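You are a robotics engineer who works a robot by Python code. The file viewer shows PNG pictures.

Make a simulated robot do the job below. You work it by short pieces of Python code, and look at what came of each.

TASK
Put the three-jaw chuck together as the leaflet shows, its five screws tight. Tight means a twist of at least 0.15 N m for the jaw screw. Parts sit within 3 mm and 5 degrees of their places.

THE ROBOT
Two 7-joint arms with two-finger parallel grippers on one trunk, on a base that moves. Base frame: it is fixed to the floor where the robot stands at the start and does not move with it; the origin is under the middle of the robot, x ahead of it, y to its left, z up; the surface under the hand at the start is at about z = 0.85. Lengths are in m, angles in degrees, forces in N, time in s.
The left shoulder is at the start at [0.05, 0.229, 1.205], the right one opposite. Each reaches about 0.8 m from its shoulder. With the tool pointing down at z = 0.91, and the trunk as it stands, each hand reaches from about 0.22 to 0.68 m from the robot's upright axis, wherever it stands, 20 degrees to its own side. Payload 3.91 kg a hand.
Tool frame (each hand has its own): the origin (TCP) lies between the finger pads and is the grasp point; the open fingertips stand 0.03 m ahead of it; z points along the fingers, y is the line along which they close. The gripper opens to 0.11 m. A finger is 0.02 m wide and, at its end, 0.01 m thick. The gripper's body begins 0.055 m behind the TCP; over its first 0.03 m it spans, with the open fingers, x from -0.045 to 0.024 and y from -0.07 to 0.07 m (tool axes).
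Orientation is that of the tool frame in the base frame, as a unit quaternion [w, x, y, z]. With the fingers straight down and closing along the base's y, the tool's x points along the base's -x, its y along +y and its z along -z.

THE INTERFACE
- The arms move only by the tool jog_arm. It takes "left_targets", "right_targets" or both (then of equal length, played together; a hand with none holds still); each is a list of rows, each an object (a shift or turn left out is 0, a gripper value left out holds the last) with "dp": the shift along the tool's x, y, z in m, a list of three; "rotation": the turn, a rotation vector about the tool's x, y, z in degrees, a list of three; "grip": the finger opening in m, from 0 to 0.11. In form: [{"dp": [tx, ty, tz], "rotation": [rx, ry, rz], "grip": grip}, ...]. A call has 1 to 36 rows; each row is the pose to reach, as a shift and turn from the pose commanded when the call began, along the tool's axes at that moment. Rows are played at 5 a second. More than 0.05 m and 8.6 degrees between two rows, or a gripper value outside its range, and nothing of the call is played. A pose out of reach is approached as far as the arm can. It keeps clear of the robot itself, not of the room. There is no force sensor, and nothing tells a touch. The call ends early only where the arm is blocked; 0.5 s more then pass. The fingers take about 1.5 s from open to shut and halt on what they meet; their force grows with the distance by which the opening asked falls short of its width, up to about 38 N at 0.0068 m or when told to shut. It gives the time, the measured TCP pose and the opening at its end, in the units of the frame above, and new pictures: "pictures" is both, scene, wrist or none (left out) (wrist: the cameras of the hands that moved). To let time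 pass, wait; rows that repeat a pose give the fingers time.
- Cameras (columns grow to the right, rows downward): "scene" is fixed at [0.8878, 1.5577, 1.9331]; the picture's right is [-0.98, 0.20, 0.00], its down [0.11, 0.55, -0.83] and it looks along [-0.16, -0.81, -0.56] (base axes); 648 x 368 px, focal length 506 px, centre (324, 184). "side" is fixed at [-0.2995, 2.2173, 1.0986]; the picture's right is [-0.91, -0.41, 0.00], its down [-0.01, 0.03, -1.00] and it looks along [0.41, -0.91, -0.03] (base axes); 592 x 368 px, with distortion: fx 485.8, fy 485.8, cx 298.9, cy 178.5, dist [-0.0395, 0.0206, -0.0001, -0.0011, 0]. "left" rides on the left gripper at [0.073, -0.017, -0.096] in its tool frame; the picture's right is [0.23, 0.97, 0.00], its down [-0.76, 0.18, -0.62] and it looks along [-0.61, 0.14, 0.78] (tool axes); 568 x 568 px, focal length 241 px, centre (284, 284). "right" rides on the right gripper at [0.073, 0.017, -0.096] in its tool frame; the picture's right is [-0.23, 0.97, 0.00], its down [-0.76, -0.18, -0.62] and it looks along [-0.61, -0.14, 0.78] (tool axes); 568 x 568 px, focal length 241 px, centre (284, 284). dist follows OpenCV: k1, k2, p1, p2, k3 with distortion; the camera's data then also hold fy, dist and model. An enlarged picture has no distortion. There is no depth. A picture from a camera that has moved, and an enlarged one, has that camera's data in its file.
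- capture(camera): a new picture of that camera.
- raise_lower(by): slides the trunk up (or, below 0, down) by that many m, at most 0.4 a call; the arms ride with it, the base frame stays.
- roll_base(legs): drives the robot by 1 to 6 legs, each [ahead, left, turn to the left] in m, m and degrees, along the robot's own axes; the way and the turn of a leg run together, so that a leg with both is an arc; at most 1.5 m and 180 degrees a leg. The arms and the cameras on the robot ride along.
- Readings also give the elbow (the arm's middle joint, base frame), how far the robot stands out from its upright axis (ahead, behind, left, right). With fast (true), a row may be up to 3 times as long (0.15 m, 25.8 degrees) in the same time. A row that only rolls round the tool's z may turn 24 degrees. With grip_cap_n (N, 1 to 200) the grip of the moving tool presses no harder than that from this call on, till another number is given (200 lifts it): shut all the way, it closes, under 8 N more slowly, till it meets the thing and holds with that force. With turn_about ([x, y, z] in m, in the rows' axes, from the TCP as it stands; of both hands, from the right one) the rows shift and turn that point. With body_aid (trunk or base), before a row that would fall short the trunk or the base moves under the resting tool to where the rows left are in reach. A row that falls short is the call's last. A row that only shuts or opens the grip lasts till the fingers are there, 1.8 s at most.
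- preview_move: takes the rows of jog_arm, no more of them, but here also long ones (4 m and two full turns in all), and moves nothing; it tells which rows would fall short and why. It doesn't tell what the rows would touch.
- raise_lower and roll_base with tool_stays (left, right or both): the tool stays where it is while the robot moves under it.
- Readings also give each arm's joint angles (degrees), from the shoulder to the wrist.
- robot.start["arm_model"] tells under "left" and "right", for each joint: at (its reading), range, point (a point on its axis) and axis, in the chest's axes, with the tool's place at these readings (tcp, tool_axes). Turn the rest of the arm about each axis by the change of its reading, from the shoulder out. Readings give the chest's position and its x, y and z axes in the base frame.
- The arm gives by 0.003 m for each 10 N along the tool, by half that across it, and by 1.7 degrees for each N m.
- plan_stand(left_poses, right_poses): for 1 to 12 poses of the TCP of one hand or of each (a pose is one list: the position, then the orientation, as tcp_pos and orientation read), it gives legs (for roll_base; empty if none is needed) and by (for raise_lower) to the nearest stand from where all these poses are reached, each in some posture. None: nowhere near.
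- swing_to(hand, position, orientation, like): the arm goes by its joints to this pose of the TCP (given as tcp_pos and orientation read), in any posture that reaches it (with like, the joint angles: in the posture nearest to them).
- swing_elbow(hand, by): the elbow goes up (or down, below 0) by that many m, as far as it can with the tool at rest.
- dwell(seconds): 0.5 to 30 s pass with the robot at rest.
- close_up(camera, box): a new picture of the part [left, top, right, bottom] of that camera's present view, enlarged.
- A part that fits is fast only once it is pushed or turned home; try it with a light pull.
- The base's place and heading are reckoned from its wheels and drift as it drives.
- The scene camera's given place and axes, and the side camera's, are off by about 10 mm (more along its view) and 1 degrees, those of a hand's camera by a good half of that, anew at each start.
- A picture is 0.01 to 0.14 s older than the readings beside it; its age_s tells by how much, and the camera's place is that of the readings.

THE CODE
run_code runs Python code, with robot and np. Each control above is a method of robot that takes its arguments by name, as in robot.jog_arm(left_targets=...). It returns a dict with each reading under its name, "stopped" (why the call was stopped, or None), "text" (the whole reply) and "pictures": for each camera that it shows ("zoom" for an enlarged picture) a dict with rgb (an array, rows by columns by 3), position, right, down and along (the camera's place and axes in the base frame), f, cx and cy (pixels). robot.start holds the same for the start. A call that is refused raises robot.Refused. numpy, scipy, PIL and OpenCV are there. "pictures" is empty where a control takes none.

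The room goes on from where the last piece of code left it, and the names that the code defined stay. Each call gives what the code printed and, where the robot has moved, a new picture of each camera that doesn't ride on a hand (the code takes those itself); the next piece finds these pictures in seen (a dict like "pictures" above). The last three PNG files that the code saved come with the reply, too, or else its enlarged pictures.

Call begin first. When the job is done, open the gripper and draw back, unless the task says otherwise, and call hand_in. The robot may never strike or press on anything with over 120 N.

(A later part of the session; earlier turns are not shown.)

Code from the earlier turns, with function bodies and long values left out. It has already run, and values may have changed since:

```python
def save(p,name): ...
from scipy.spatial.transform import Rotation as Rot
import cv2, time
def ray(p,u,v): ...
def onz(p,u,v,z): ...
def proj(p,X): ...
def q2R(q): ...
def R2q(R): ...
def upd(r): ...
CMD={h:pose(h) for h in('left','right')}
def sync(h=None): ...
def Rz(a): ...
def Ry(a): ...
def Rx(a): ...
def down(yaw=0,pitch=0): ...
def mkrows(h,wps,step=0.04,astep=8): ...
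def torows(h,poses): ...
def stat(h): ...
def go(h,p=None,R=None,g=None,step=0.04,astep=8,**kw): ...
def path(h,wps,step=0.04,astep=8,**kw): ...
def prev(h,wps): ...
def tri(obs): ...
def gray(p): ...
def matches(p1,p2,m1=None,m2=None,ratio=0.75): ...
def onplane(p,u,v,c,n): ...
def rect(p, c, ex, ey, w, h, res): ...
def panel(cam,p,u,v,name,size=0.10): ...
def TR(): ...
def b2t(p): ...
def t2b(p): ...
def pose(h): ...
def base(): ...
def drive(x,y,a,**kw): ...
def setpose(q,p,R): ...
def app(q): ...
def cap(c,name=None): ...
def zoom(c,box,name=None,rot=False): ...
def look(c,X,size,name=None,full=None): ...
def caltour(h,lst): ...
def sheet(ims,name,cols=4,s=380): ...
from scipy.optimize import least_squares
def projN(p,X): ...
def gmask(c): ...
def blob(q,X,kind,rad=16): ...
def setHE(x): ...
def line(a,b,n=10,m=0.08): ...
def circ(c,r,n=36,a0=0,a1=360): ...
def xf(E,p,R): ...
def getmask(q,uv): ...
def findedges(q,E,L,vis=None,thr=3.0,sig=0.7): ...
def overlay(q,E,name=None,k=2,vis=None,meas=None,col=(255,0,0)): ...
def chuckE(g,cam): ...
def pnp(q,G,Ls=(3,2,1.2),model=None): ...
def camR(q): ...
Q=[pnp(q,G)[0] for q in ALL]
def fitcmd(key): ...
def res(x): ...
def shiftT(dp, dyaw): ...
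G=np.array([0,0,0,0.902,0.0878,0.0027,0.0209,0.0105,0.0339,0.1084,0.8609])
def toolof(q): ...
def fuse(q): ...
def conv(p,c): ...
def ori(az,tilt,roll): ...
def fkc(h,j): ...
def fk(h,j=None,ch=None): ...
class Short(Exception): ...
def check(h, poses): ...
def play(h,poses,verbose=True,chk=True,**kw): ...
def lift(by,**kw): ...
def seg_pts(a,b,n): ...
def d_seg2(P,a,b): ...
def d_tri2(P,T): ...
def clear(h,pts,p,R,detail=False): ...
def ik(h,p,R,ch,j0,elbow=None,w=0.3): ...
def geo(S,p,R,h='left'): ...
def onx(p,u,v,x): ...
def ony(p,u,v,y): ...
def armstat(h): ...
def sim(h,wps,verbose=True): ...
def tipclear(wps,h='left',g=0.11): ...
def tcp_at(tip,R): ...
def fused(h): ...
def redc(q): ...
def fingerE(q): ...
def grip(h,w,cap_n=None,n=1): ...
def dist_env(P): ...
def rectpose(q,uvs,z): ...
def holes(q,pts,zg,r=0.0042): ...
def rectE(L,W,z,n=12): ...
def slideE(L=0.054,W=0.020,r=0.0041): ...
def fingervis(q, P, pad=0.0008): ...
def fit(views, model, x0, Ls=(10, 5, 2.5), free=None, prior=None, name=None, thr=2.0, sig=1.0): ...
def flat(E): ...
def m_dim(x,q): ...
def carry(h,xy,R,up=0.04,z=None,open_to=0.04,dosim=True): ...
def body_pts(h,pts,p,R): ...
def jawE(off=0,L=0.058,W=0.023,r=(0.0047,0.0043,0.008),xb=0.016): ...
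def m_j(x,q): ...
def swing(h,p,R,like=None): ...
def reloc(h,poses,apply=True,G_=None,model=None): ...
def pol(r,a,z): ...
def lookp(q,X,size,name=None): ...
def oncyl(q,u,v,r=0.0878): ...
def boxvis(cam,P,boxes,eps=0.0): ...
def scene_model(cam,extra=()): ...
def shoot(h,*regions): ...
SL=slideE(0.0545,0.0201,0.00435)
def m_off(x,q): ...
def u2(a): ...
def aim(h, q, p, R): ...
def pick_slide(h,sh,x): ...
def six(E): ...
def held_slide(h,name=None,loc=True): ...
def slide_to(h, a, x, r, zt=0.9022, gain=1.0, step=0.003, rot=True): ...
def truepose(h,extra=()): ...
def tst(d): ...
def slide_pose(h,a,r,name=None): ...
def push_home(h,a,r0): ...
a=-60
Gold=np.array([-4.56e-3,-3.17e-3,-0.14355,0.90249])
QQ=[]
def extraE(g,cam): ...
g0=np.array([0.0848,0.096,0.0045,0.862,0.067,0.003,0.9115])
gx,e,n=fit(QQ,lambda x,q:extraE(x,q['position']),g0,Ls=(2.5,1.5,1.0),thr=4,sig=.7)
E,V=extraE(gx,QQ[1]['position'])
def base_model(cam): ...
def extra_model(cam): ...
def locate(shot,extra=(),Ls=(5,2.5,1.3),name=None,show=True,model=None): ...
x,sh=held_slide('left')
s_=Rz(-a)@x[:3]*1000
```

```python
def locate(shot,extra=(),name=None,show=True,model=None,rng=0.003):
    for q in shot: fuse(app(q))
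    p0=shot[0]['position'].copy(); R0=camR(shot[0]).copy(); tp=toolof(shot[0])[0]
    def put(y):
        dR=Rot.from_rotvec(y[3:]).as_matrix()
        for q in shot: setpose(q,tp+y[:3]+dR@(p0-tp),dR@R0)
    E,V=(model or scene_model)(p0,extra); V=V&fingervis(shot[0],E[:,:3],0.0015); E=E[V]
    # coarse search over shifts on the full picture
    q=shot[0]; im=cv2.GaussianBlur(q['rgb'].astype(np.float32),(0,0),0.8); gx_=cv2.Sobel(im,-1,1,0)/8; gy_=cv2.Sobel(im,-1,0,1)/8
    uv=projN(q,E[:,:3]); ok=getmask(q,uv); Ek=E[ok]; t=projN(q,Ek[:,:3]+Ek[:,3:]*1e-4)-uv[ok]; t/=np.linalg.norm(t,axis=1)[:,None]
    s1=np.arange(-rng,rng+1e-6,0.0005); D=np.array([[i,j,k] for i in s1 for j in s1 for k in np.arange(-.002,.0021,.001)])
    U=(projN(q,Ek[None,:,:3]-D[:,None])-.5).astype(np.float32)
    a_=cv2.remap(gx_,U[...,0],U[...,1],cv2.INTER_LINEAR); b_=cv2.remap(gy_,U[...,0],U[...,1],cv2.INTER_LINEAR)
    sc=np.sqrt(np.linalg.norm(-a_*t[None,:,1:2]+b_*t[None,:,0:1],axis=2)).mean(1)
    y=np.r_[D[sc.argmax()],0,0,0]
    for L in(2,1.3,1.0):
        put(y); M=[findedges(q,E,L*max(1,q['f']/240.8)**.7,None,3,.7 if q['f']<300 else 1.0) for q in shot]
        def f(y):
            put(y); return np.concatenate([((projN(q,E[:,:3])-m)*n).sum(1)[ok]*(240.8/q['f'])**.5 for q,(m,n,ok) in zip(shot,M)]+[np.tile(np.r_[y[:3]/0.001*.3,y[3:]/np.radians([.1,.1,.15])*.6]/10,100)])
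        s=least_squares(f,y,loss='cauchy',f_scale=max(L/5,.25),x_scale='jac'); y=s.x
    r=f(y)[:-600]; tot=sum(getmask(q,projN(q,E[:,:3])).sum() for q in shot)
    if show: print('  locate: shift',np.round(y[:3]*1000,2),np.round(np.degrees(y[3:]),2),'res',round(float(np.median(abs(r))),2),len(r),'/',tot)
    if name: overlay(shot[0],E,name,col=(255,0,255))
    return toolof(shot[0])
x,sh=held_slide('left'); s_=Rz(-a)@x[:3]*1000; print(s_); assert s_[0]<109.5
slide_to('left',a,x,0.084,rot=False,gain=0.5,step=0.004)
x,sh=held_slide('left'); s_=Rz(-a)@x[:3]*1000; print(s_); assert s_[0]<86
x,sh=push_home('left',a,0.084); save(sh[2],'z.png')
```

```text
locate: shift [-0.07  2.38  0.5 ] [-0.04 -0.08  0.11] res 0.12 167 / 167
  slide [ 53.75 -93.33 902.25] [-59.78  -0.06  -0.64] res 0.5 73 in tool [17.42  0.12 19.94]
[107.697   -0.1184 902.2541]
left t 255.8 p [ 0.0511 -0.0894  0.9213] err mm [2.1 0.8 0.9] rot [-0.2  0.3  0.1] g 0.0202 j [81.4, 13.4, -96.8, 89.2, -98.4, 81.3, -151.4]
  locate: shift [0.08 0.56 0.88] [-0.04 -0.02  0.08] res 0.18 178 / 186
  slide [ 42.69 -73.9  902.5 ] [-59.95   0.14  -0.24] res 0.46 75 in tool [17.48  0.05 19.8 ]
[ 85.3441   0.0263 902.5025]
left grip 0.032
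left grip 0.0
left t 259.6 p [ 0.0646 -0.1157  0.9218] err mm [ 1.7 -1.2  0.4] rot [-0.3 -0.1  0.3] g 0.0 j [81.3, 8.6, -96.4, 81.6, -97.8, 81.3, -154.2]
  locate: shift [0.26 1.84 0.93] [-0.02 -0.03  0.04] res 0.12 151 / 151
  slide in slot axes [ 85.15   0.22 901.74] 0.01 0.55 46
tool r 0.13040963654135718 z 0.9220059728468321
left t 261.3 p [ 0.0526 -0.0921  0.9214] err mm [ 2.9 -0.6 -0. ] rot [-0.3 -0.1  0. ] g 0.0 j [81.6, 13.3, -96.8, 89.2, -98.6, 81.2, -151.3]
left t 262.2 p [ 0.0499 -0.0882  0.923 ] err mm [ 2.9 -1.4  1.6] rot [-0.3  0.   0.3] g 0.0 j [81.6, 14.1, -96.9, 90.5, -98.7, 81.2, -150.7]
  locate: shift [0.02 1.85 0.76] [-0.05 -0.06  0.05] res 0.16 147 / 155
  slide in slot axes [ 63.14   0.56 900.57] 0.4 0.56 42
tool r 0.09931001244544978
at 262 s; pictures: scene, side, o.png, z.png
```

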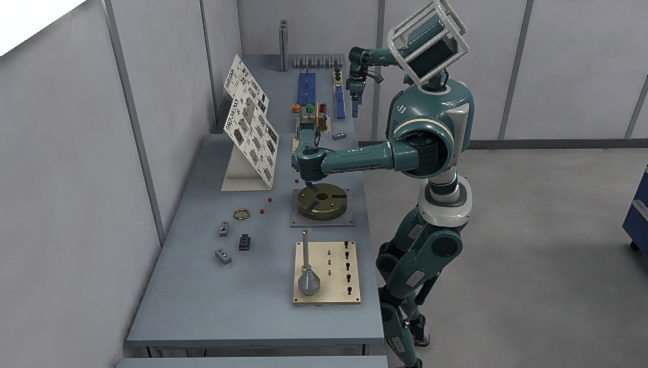

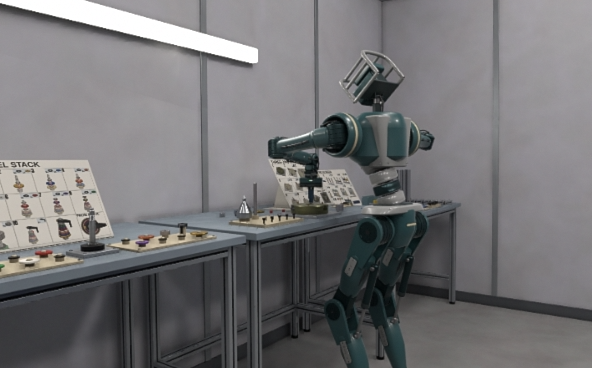

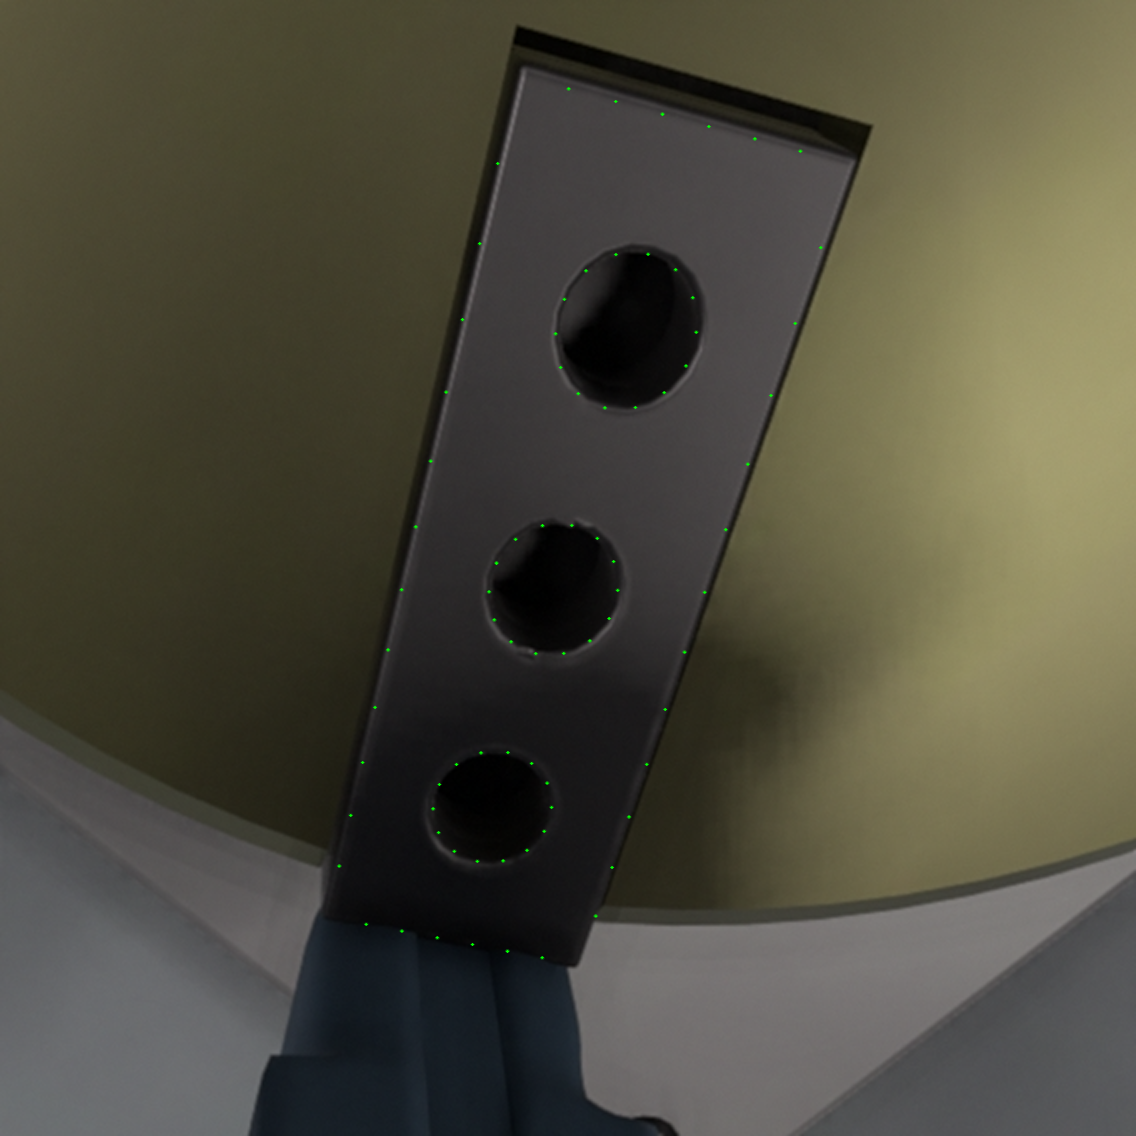

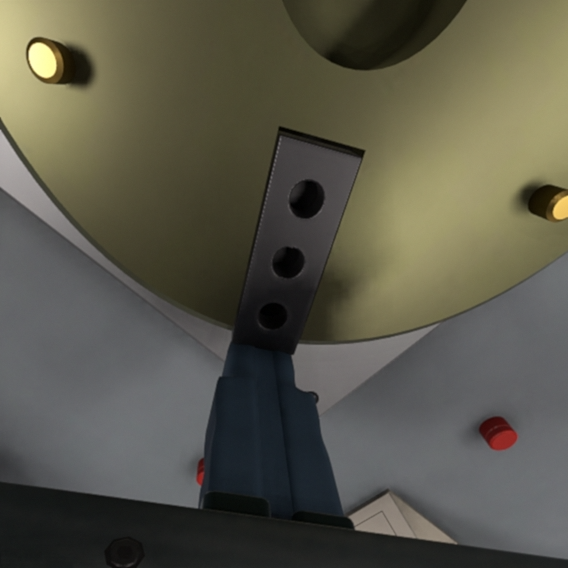

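```python
def confirm(h,a):
    go(h,CMD[h][0]-0.002*u2(a),None)
    x,sh=slide_pose(h,a,0.0627); print('tool r',(Rz(-a)@toolof(sh[0])[0])[0])
    go(h,CMD[h][0]+0.012*u2(a),None,step=0.006); go(h,CMD[h][0]+[0,0,0.045],None,g=0.042)
    return slide_pose(h,a,0.0627)
x,sh=confirm('left',a)
wp=[([0.14,0.04,0.99],down(15)),([0.253,0.205,0.935],down(90),0.042)]; sim('left',wp); path('left',wp)
sh=shoot('left',([0.255,0.195,0.87],0.09))
x,e,n=fit(sh[1:],flat(SL),[0.253,0.196,0.873,90],Ls=(25,12,5,2),prior=np.array([.01,.01,.002,5]),name='o.png'); print(np.round(x*1000,2),e,n)
```

```text
left t 262.5 p [ 0.0501 -0.088   0.9232] err mm [ 4.1 -2.9  1.8] rot [-0.6 -0.1  0.1] g 0.0 j [81.6, 14.4, -96.9, 90.8, -98.8, 81.0, -150.6]
  locate: shift [-0.18  2.32  0.68] [-0.05 -0.05  0.14] res 0.18 147 / 156
  slide in slot axes [ 62.45   0.44 902.17] 0.08 0.59 46
tool r 0.09919294432263215
left t 263.3 p [ 0.0547 -0.0951  0.9228] err mm [2.7 0.4 1.4] rot [-0.1  0.1  0.1] g 0.0 j [81.6, 12.5, -96.7, 87.9, -98.2, 81.4, -151.8]
left t 264.1 p [ 0.0537 -0.0949  0.9683] err mm [1.7 0.6 1.9] rot [-0.2  0.   0.1] g 0.0424 j [85.6, 13.4, -93.7, 90.3, -94.6, 85.3, -151.0]
  locate: shift [ 0.38  1.2  -0.01] [-0.1  -0.08  0.16] res 0.15 220 / 225
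  slide in slot axes [ 63.02   0.71 900.33] 0.08 0.54 40
worst (0.096567688824331, 'fore', 'rod', array([0.253, 0.205, 0.935])) end j [ 81.  42. -91.  63. -93.  81. -56.] elbow [-0.005   0.3525  1.1707]
left t 268.7 p [0.2564 0.2042 0.9354] err mm [ 3.4 -0.8  0.4] rot [-0.1 -0.1  0.1] g 0.0424 j [82.4, 41.3, -92.0, 62.4, -91.9, 81.0, -56.7]
[  253.71   197.14   872.75 90347.45] 0.28933756453798104 82
at 269 s; pictures: scene, side, o.png
```

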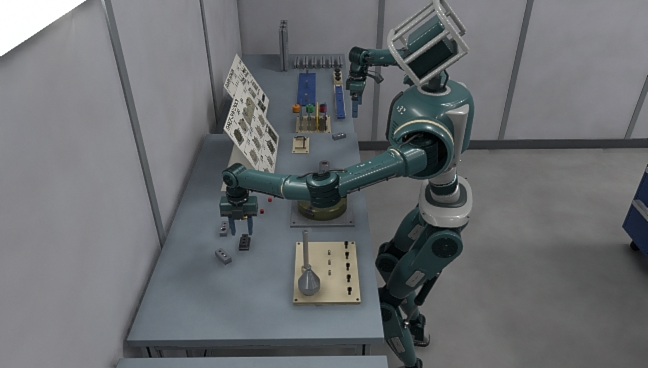

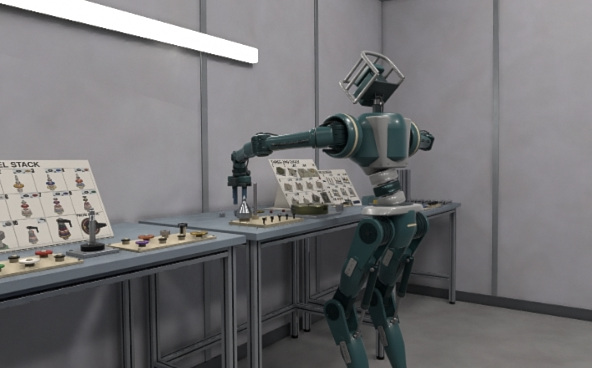

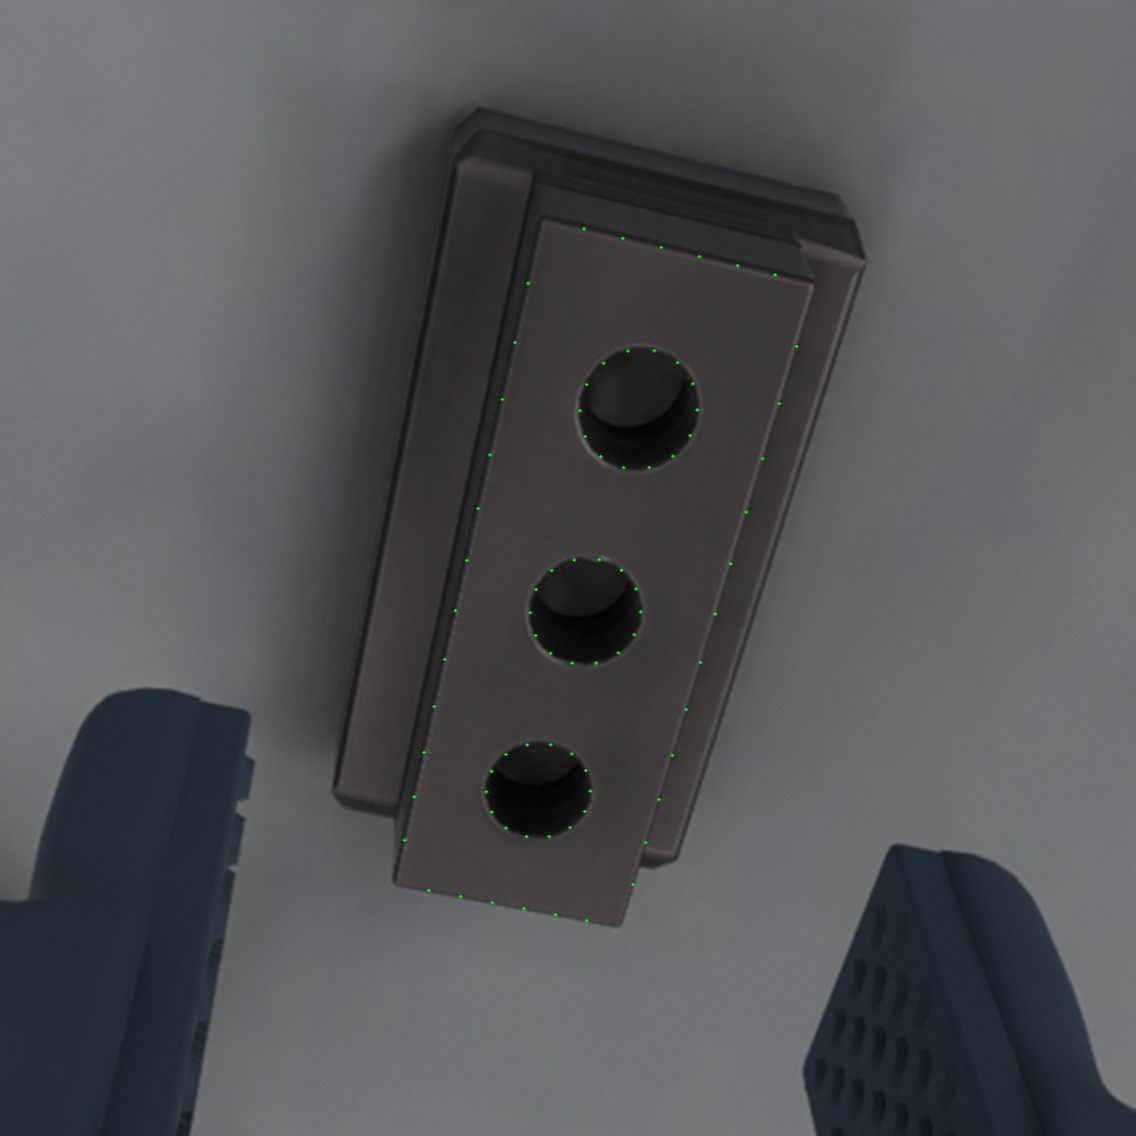

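```python
pick_slide('left',sh,x)
a=180; R=down(a)
wp=[([0.10,0.08,0.99],down(120)),([-0.06,0.02,0.98],down(165)),(pol(0.14,a,0.97),R),(pol(0.125+0.016,a,0.902+0.0205),R)]
sim('left',wp); path('left',wp,step=0.02)
x,sh=held_slide('left','o.png'); print(Rz(-a)@x[:3]*1000); save(sh[2],'z.png')
```

```text
left t 270.3 p [0.2549 0.2124 0.8925] err mm [ 2.8 -1.2 -0. ] rot [0.  0.  0.1] g 0.0347 j [78.1, 40.6, -92.6, 59.6, -92.7, 76.5, -58.1]
left grip 0.0202
left t 272.8 p [0.2539 0.2144 0.9631] err mm [1.8 0.8 0.6] rot [ 0.1 -0.1  0.1] g 0.0202 j [84.6, 43.4, -90.9, 64.6, -91.7, 84.3, -56.2]
worst (0.06913476735039835, 'body', 'chuck', array([-0.141,  0.   ,  0.922])) end j [  75.   23. -100.  134. -111.   89.  125.] elbow [0.0154 0.2565 1.125 ]
left t 278.9 p [-0.14    0.001   0.9223] err mm [ 1.   1.  -0.2] rot [-0.3  0.3 -0.1] g 0.0202 j [76.7, 22.7, -101.0, 134.5, -110.0, 87.0, 125.2]
  locate: shift [1.09 0.28 0.2 ] [-0.07 -0.01  0.07] res 0.15 146 / 167
  slide [-121.25    1.    904.15] [179.93   1.4    1.47] res 0.21 70 in tool [17.23 -0.09 18.41]
[121.246   -1.0032 904.1513]
at 279 s; pictures: scene, side, o.png, z.png
```

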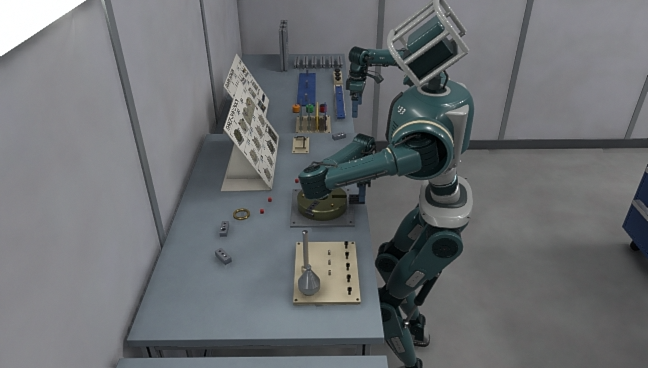

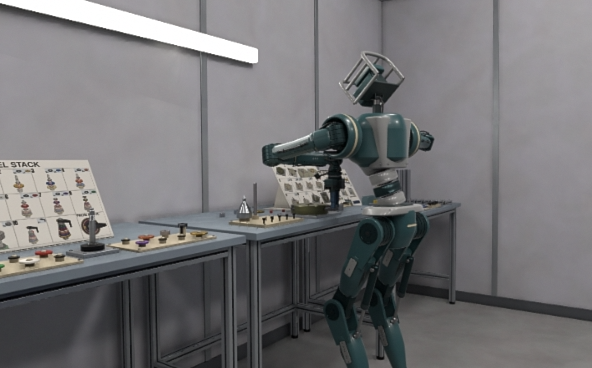

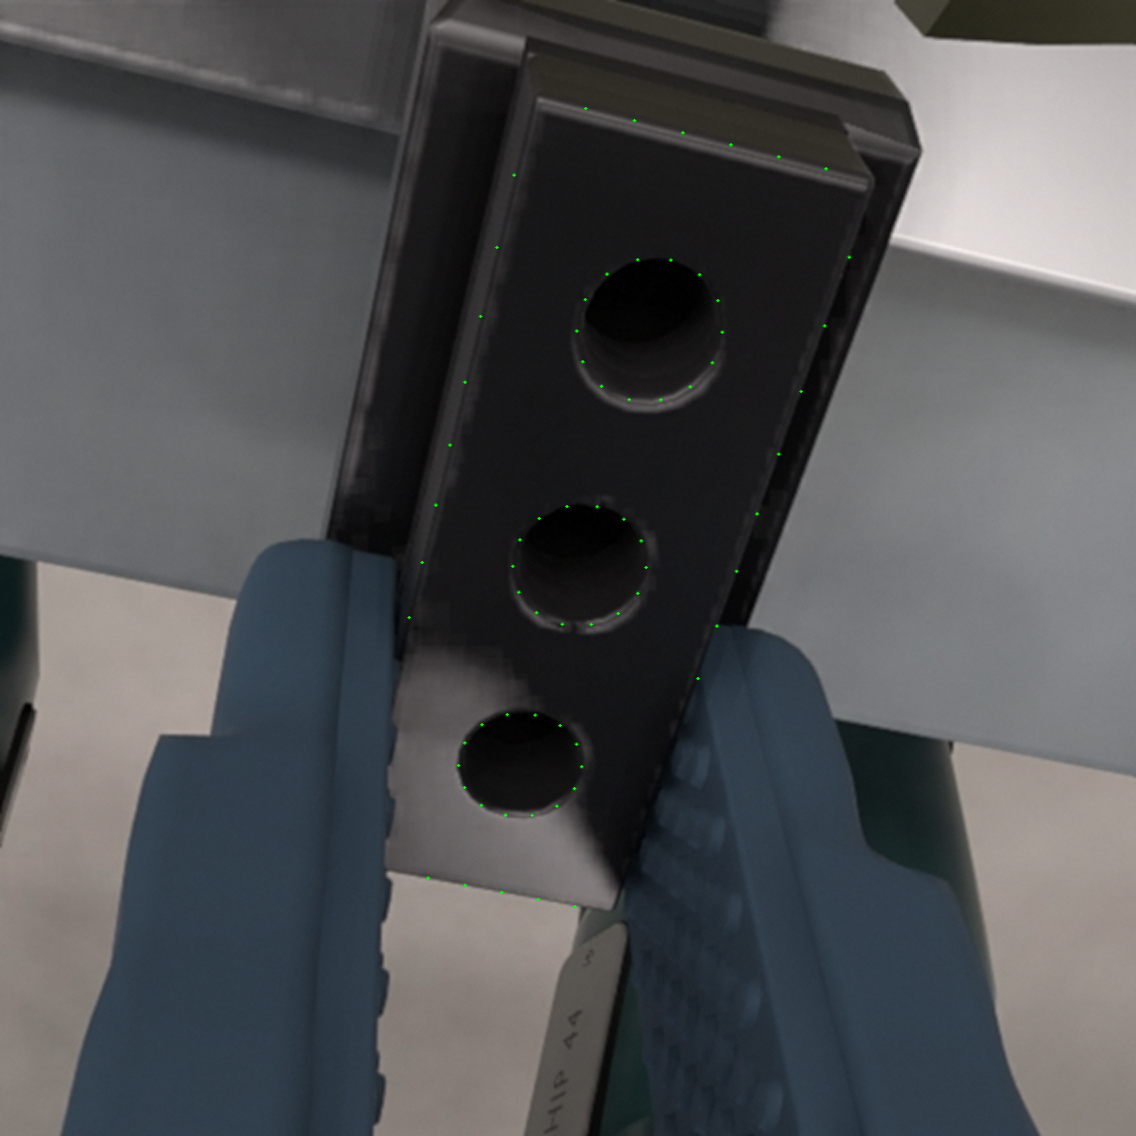

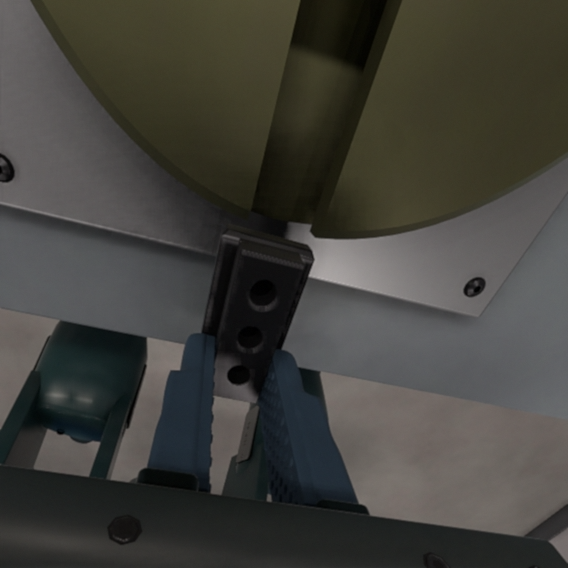

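```python
def held_slide(h,name=None,loc=True):
    p,R=pose(h); c=p+R@[0.017,0,0.0198]; yaw=np.degrees(np.arctan2(-R[1,0],-R[0,0]))
    sh=shoot(h,(c,0.075),(c-u2(yaw)*0.04,0.16))
    if loc: locate([sh[0],sh[2]],extra=[(c-[0,0,0.012],[0.031,0.018,0.014],Rz(yaw))])
    setpose(sh[1],sh[0]['position'],camR(sh[0]))
    p,R=toolof(sh[0]); c=p+R@[0.017,0,0.0196]
    x,e,n=fit([sh[1]],flat(SL),[*c,yaw],Ls=(14,7,3,2),free=[0,1,3],name=name); x=np.r_[x,0,0]
    print('  slide',np.round(x[:3]*1000,2),np.round(x[3:],2),'res',round(e,2),n,'in tool',np.round(R.T@(x[:3]-p)*1000,2))
    return x,sh
x,sh=held_slide('left'); print(Rz(-a)@x[:3]*1000)
slide_to('left',a,x,0.1178,rot=False)
x,sh=held_slide('left'); print(Rz(-a)@x[:3]*1000)
slide_to('left',a,x,0.108,rot=False,gain=0.7,step=0.002)
x,sh=held_slide('left'); s_=Rz(-a)@x[:3]*1000; print(s_); save(sh[2],'z.png')
```

```text
locate: shift [1.09 0.29 0.21] [-0.07 -0.01  0.07] res 0.15 146 / 167
  slide [-121.65    0.69  902.97] [179.11   0.     0.  ] res 0.64 60 in tool [16.83  0.22 19.6 ]
[121.6454  -0.69   902.9718]
left t 279.7 p [-0.1338  0.0008  0.9215] err mm [ 3.3  1.5 -0.3] rot [-0.3  0.3 -0.1] g 0.0202 j [76.8, 23.2, -101.0, 133.7, -109.9, 86.6, 124.1]
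  locate: shift [ 0.87 -0.26  0.13] [-0.06 -0.01  0.01] res 0.13 151 / 176
  slide [-116.84   -0.07  902.13] [179.45   0.     0.  ] res 0.89 64 in tool [16.81  0.11 19.6 ]
[116.8426   0.0723 902.1254]
left t 280.9 p [-0.1324 -0.0004  0.9224] err mm [-4.1  0.3  0.6] rot [-0.2  1.  -0.7] g 0.0202 j [77.0, 23.8, -100.6, 133.0, -108.7, 86.0, 122.1]
  locate: shift [1.37 0.04 0.26] [-0.11  0.03  0.03] res 0.16 152 / 178
  slide [-114.65   -0.42  902.84] [179.29   0.     0.  ] res 0.45 61 in tool [16.86  0.   19.6 ]
[114.6529   0.4158 902.844 ]
at 281 s; pictures: scene, side, z.png
```

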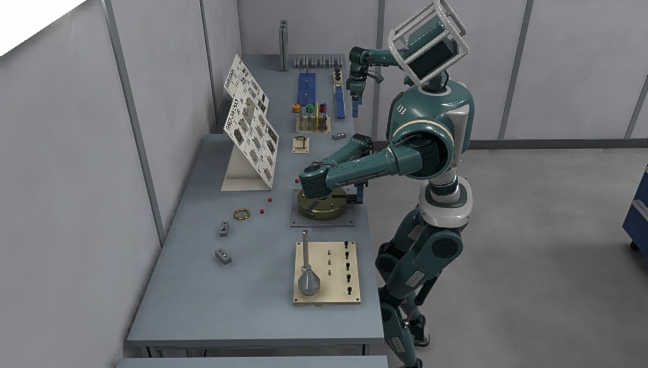

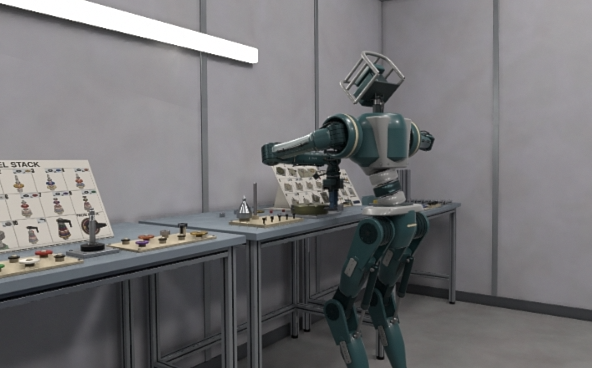

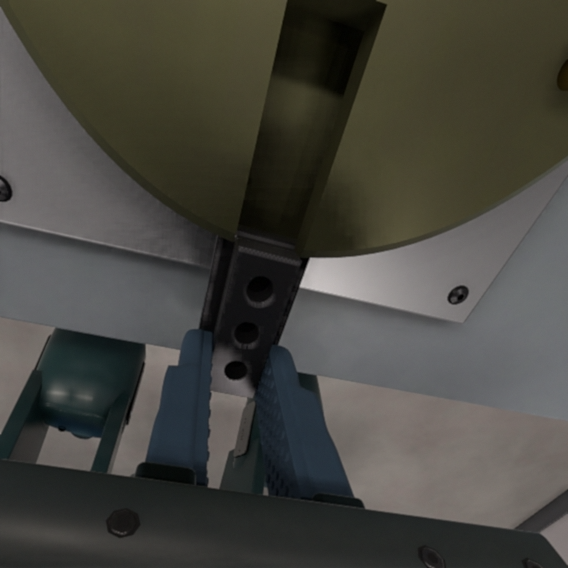

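```python
go('left',CMD['left'][0]+0.012*u2(a),None,step=0.004)
x,sh=held_slide('left','o.png'); s_=Rz(-a)@x[:3]*1000; print(s_)
slide_to('left',a,x,0.1165,rot=True,gain=1.0)
x,sh=held_slide('left'); s_=Rz(-a)@x[:3]*1000; print(s_,'front',s_[1]-27*np.sin(np.radians(x[3]-a))); save(sh[1],'z.png')
```

```text
left t 281.8 p [-0.1381  0.0001  0.923 ] err mm [2.2 0.8 1.2] rot [-0.1 -0.1 -0.2] g 0.0202 j [76.6, 22.6, -100.9, 134.2, -110.2, 87.3, 125.2]
  locate: shift [2.36 0.15 0.67] [-0.13  0.02  0.11] res 0.14 149 / 175
  slide [-120.05   -0.33  903.55] [179.85   0.     0.  ] res 0.67 61 in tool [16.78  0.02 19.6 ]
[120.0522   0.3273 903.5475]
left t 282.5 p [-0.1347  0.0002  0.9217] err mm [2.  0.5 1.2] rot [-0.1 -0.  -0.2] g 0.0202 j [76.6, 23.0, -101.0, 133.8, -110.2, 87.0, 124.4]
  locate: shift [ 1.57 -0.02 -0.1 ] [-0.12  0.02  0.1 ] res 0.15 154 / 181
  slide [-117.07   -0.34  901.99] [179.93   0.     0.  ] res 0.61 60 in tool [16.79  0.03 19.6 ]
[117.0653   0.3369 901.9902] front 0.3695561290190093
at 283 s; pictures: scene, side, o.png, z.png
```

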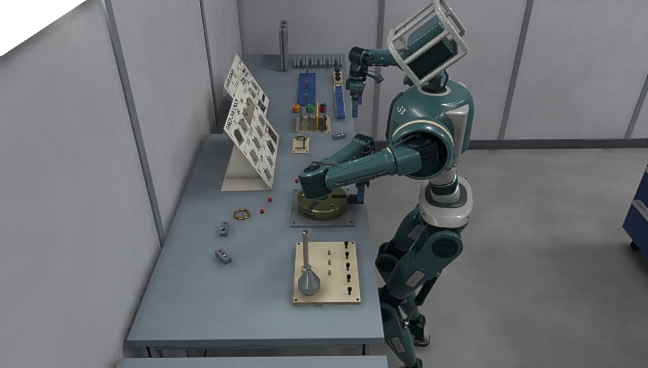

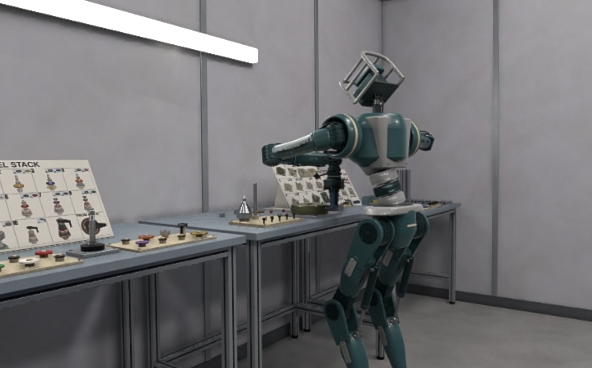

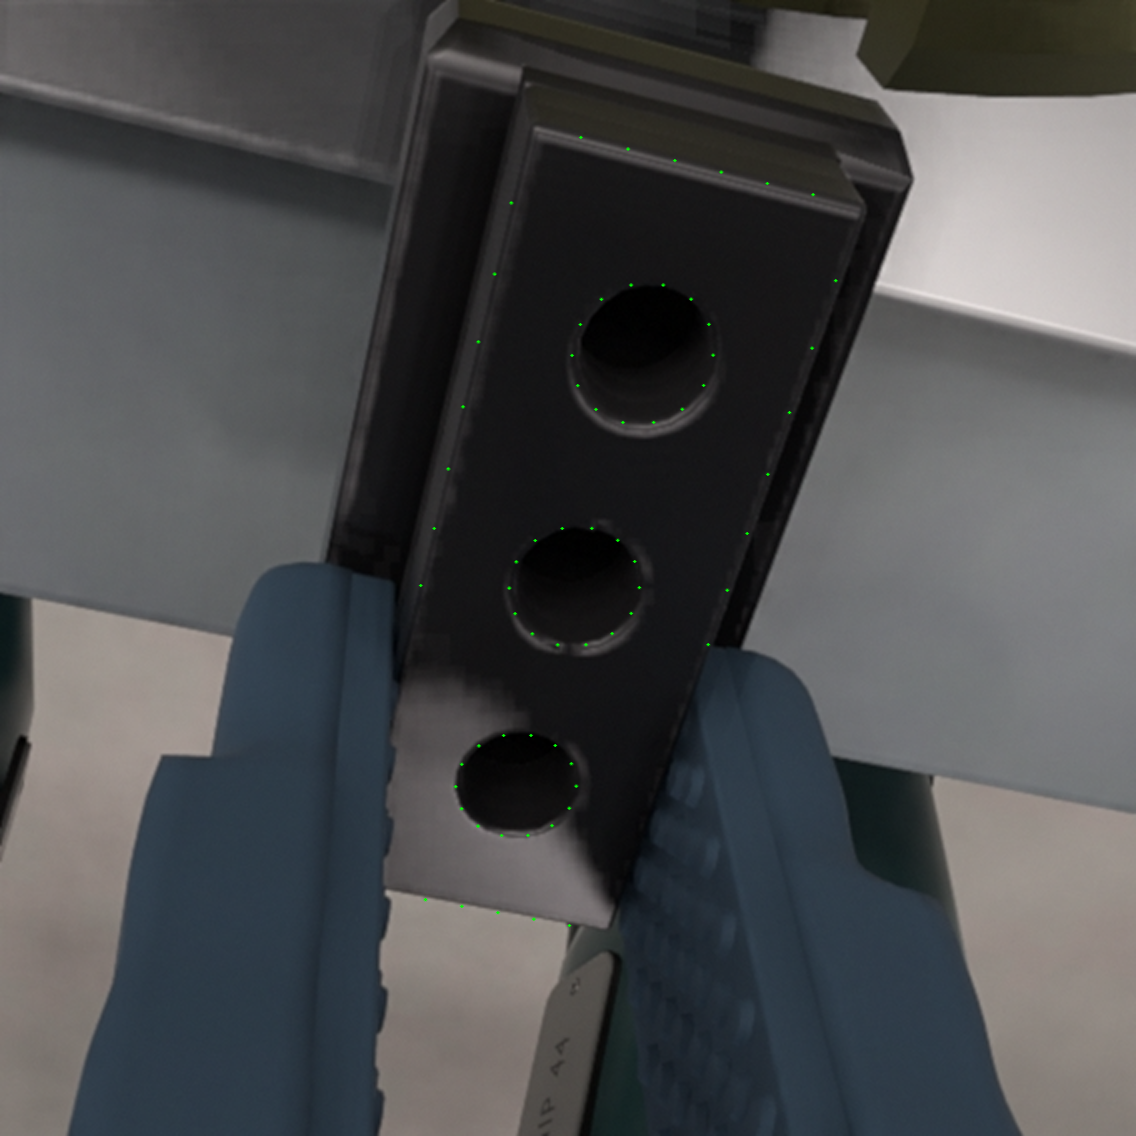

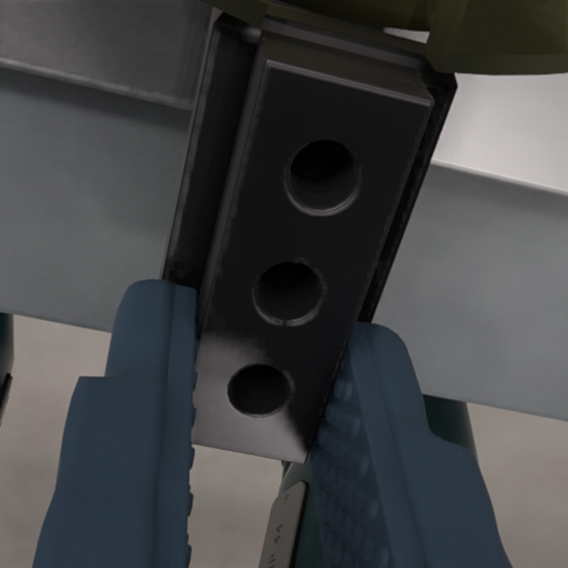

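```python
p,R=CMD['left']; p=p+Rz(a)@np.array([0,-0.00065,-0.0002])
go('left',p+0.004*u2(a),R,verbose=False); go('left',p-0.001*u2(a),R,step=0.002,verbose=False)
x,sh=held_slide('left'); s_=Rz(-a)@x[:3]*1000; print(s_)
go('left',p-0.005*u2(a),R,step=0.002,verbose=False)
x,sh=held_slide('left'); s_=Rz(-a)@x[:3]*1000; print(s_); save(sh[1],'z.png')
```

```text
locate: shift [1.86 0.   0.3 ] [-0.14 -0.01  0.06] res 0.16 159 / 183
  slide [-115.82    0.35  902.58] [179.28   0.     0.  ] res 0.73 63 in tool [16.8   0.21 19.6 ]
[115.8243  -0.3487 902.576 ]
  locate: shift [ 1.28  0.27 -0.15] [-0.07 -0.    0.02] res 0.16 168 / 191
  slide [-111.44    0.56  902.69] [-180.09    0.      0.  ] res 0.55 59 in tool [16.81  0.02 19.6 ]
[111.439   -0.5558 902.6928]
at 285 s; pictures: scene, side, z.png
```

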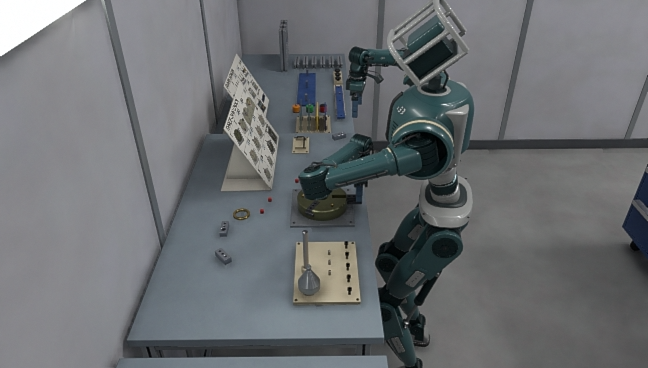

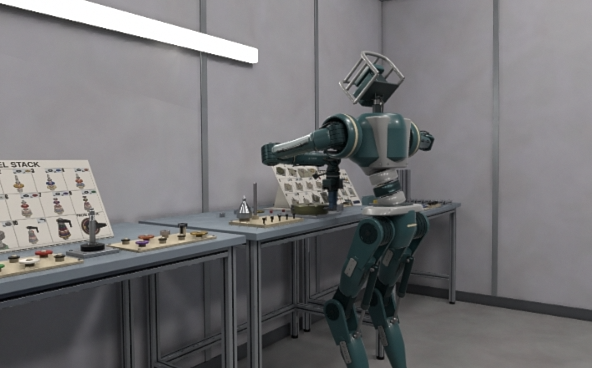

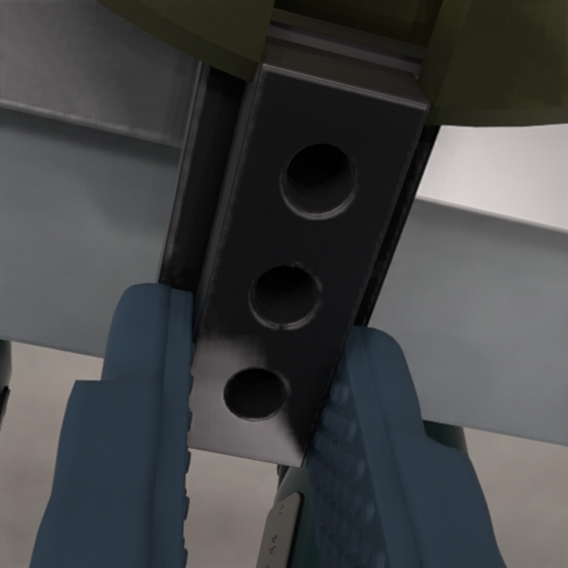

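```python
slide_to('left',a,x,0.100,rot=False,gain=0.5,step=0.003)
x,sh=held_slide('left'); s_=Rz(-a)@x[:3]*1000; print(s_); assert s_[0]<101.5
slide_to('left',a,x,0.084,rot=False,gain=0.5,step=0.004)
x,sh=held_slide('left'); s_=Rz(-a)@x[:3]*1000; print(s_); assert s_[0]<86
x,sh=push_home('left',a,0.084); save(sh[2],'z.png')
```

```text
left t 285.8 p [-0.1172 -0.001   0.9213] err mm [ 3.1 -1.   1.3] rot [-0.1 -0.1 -0.2] g 0.0202 j [77.2, 24.6, -100.3, 131.7, -109.2, 86.3, 120.7]
  locate: shift [0.77 1.3  0.88] [-0.09  0.02  0.09] res 0.15 166 / 199
  slide [-100.08   -0.41  902.17] [179.76   0.     0.  ] res 0.78 66 in tool [16.76  0.19 19.6 ]
[100.0794   0.4077 902.1709]
left t 287.1 p [-0.1025  0.0001  0.9212] err mm [ 1.7 -0.1  1.2] rot [-0.4  0.1 -0.2] g 0.0202 j [77.7, 26.4, -99.7, 130.0, -108.4, 85.5, 117.0]
  locate: shift [1.57 0.58 0.37] [-0.08  0.05  0.11] res 0.21 188 / 225
  slide [-84.55   0.31 902.46] [179.75   0.     0.  ] res 0.53 66 in tool [16.77  0.19 19.6 ]
[ 84.5485  -0.3133 902.4581]
left grip 0.0325
left grip 0.0
left t 290.8 p [-0.1294  0.0002  0.9209] err mm [ 2.8 -0.  -0.1] rot [-0.4  0.1 -0.1] g 0.0 j [77.0, 23.7, -101.2, 133.2, -110.1, 86.3, 123.3]
  locate: shift [1.95 0.27 0.76] [-0.08 -0.02  0.09] res 0.15 150 / 177
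  slide in slot axes [ 84.39   0.22 900.31] -0.04 0.55 43
tool r 0.12889806160128942 z 0.9218500304186943
left t 292.6 p [-0.1047 -0.0009  0.9226] err mm [ 2.7 -1.1  1.6] rot [-0.4  0.1 -0.1] g 0.0 j [77.9, 26.0, -100.2, 130.1, -108.5, 85.2, 117.7]
left t 293.4 p [-0.1009  0.001   0.9231] err mm [1.  0.8 2.1] rot [-0.3  0.2 -0.2] g 0.0 j [78.0, 26.6, -100.0, 129.7, -108.2, 85.0, 116.6]
  locate: shift [ 0.98 -0.23  0.33] [-0.05 -0.    0.09] res 0.19 151 / 184
  slide in slot axes [ 63.38  -0.1  902.71] 0.04 0.36 33
tool r 0.09938573959620595
at 293 s; pictures: scene, side, o.png, z.png
```

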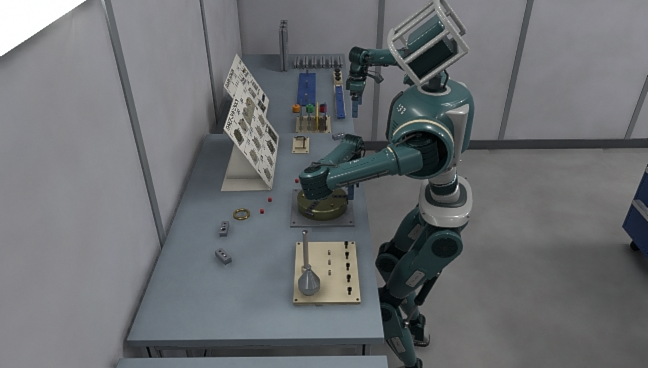

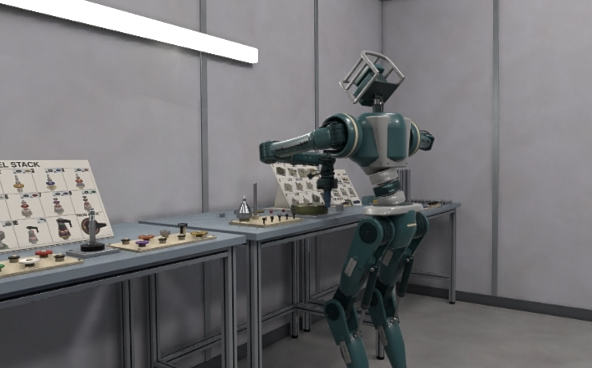

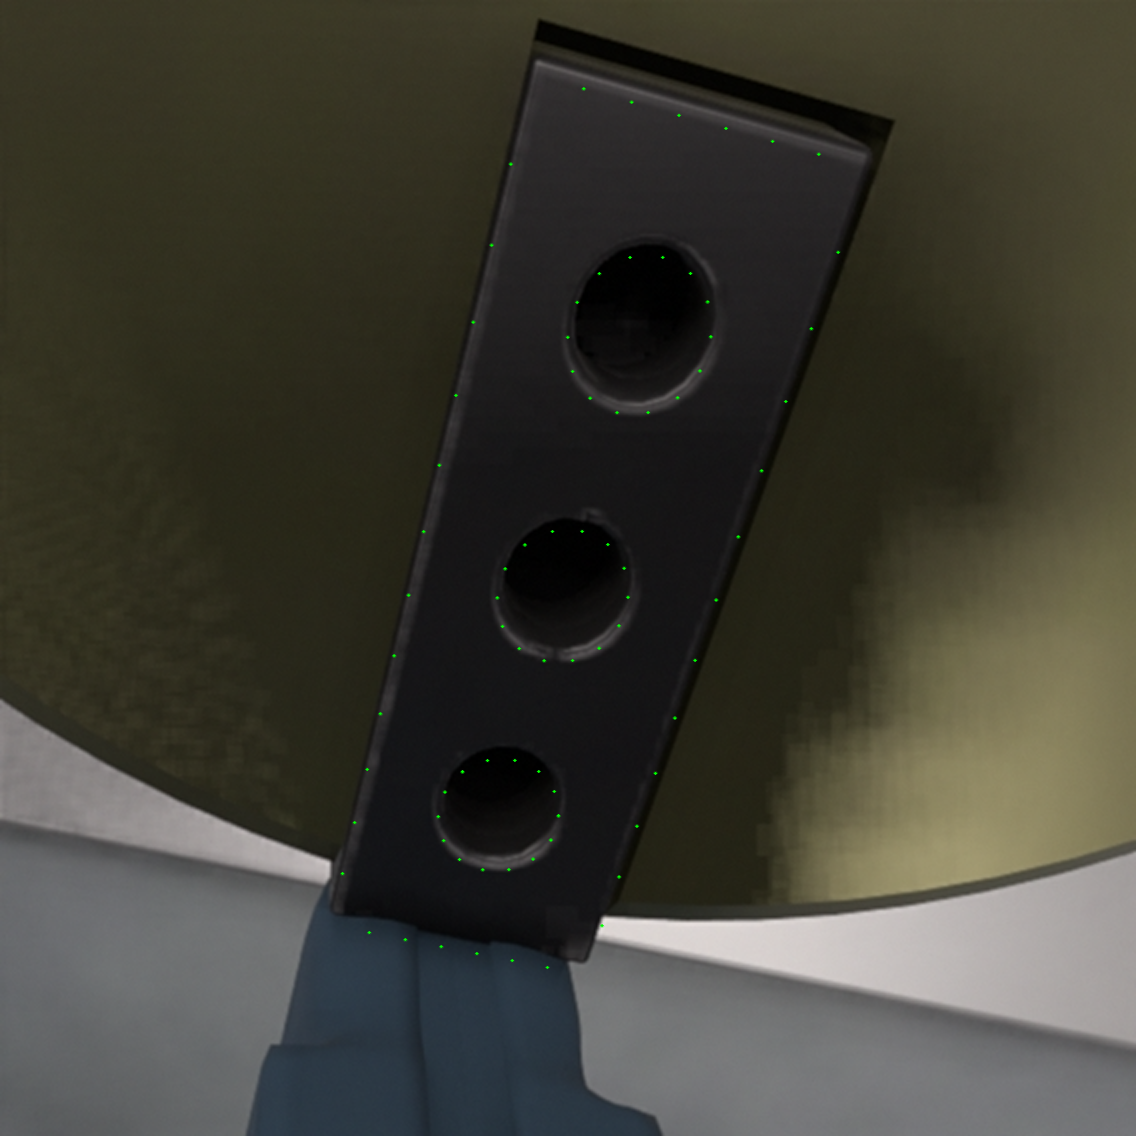

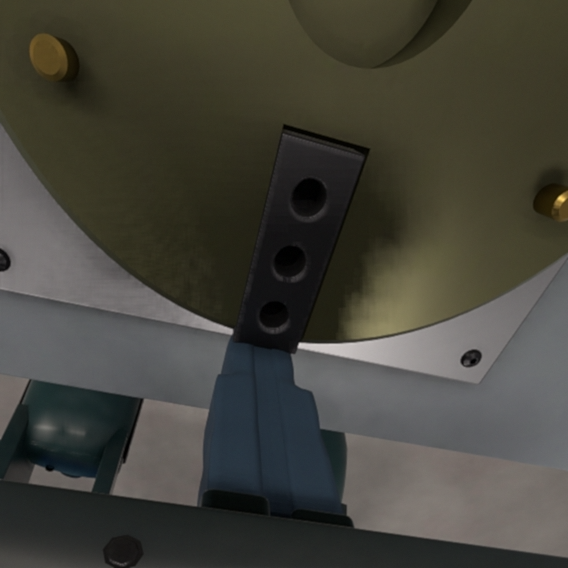

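```python
x,sh=confirm('left',a)
path('left',[([-0.06,0.04,1.05],down(150)),([0.02,0.25,1.13],down(60))])
print(pose('right')[0])
wp=[([-0.02,-0.27,1.0],down(0)),([-0.015,-0.26,0.955],down(0),0.07)]; sim('right',wp); path('right',wp)
b1=shoot('right',([-0.01,-0.255,0.87],0.09)); save(b1[0],'l.png'); save(b1[1],'z.png')
go('right',[-0.01,-0.26,0.955],down(-90)); b2=shoot('right',([-0.01,-0.255,0.87],0.09)); save(b2[1],'z2.png')
```

```text
left t 293.7 p [-0.1008  0.001   0.9232] err mm [-0.9  0.8  2.2] rot [-0.4  0.2 -0.4] g 0.0 j [78.0, 26.7, -100.0, 129.6, -108.0, 84.8, 116.3]
  locate: shift [1.81 0.12 0.43] [-0.03  0.04  0.14] res 0.22 159 / 186
  slide in slot axes [ 63.4   -0.14 902.32] -0.02 0.31 34
tool r 0.09920506408606047
left t 294.5 p [-0.1097 -0.0004  0.9217] err mm [ 2.2 -0.7  0.7] rot [-0.3 -0.1 -0.2] g 0.0 j [77.5, 25.7, -100.3, 130.8, -109.0, 85.6, 118.7]
left t 295.4 p [-0.1088  0.001   0.9662] err mm [3.  0.7 0.2] rot [-0.3 -0.1 -0.2] g 0.0425 j [81.9, 26.2, -94.2, 133.5, -100.9, 89.1, 119.5]
  locate: shift [ 1.6  -0.56  0.67] [-0.08  0.    0.13] res 0.14 189 / 224
  slide in slot axes [ 59.59  -1.15 905.79] 0.48 0.11 13
left t 299.0 p [0.0219 0.2522 1.1304] err mm [1.9 2.2 0.4] rot [0.  0.2 0.1] g 0.0425 j [91.7, 76.7, -68.2, 123.2, -76.2, 109.2, -59.1]
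[-0.1417 -0.3518  1.0954]
worst (0.14565886783007015, 'body', 'chuck', array([-0.015, -0.26 ,  0.955])) end j [  69.   47.  -76.  114. -104.   94. -128.] elbow [-0.2135 -0.4854  1.1306]
right t 300.9 p [-0.0136 -0.258   0.9551] err mm [1.4 2.  0.1] rot [-0.2 -0.   0.1] g 0.0701 j [69.4, 46.5, -77.3, 113.4, -104.2, 93.4, -127.0]
right t 303.6 p [-0.0094 -0.2581  0.955 ] err mm [ 0.6  1.9 -0. ] rot [-0.3 -0.  -0.4] g 0.0701 j [64.0, 45.0, -70.4, 112.1, -106.8, 97.5, -38.8]
at 304 s; pictures: scene, side, l.png, z.png, z2.png
```

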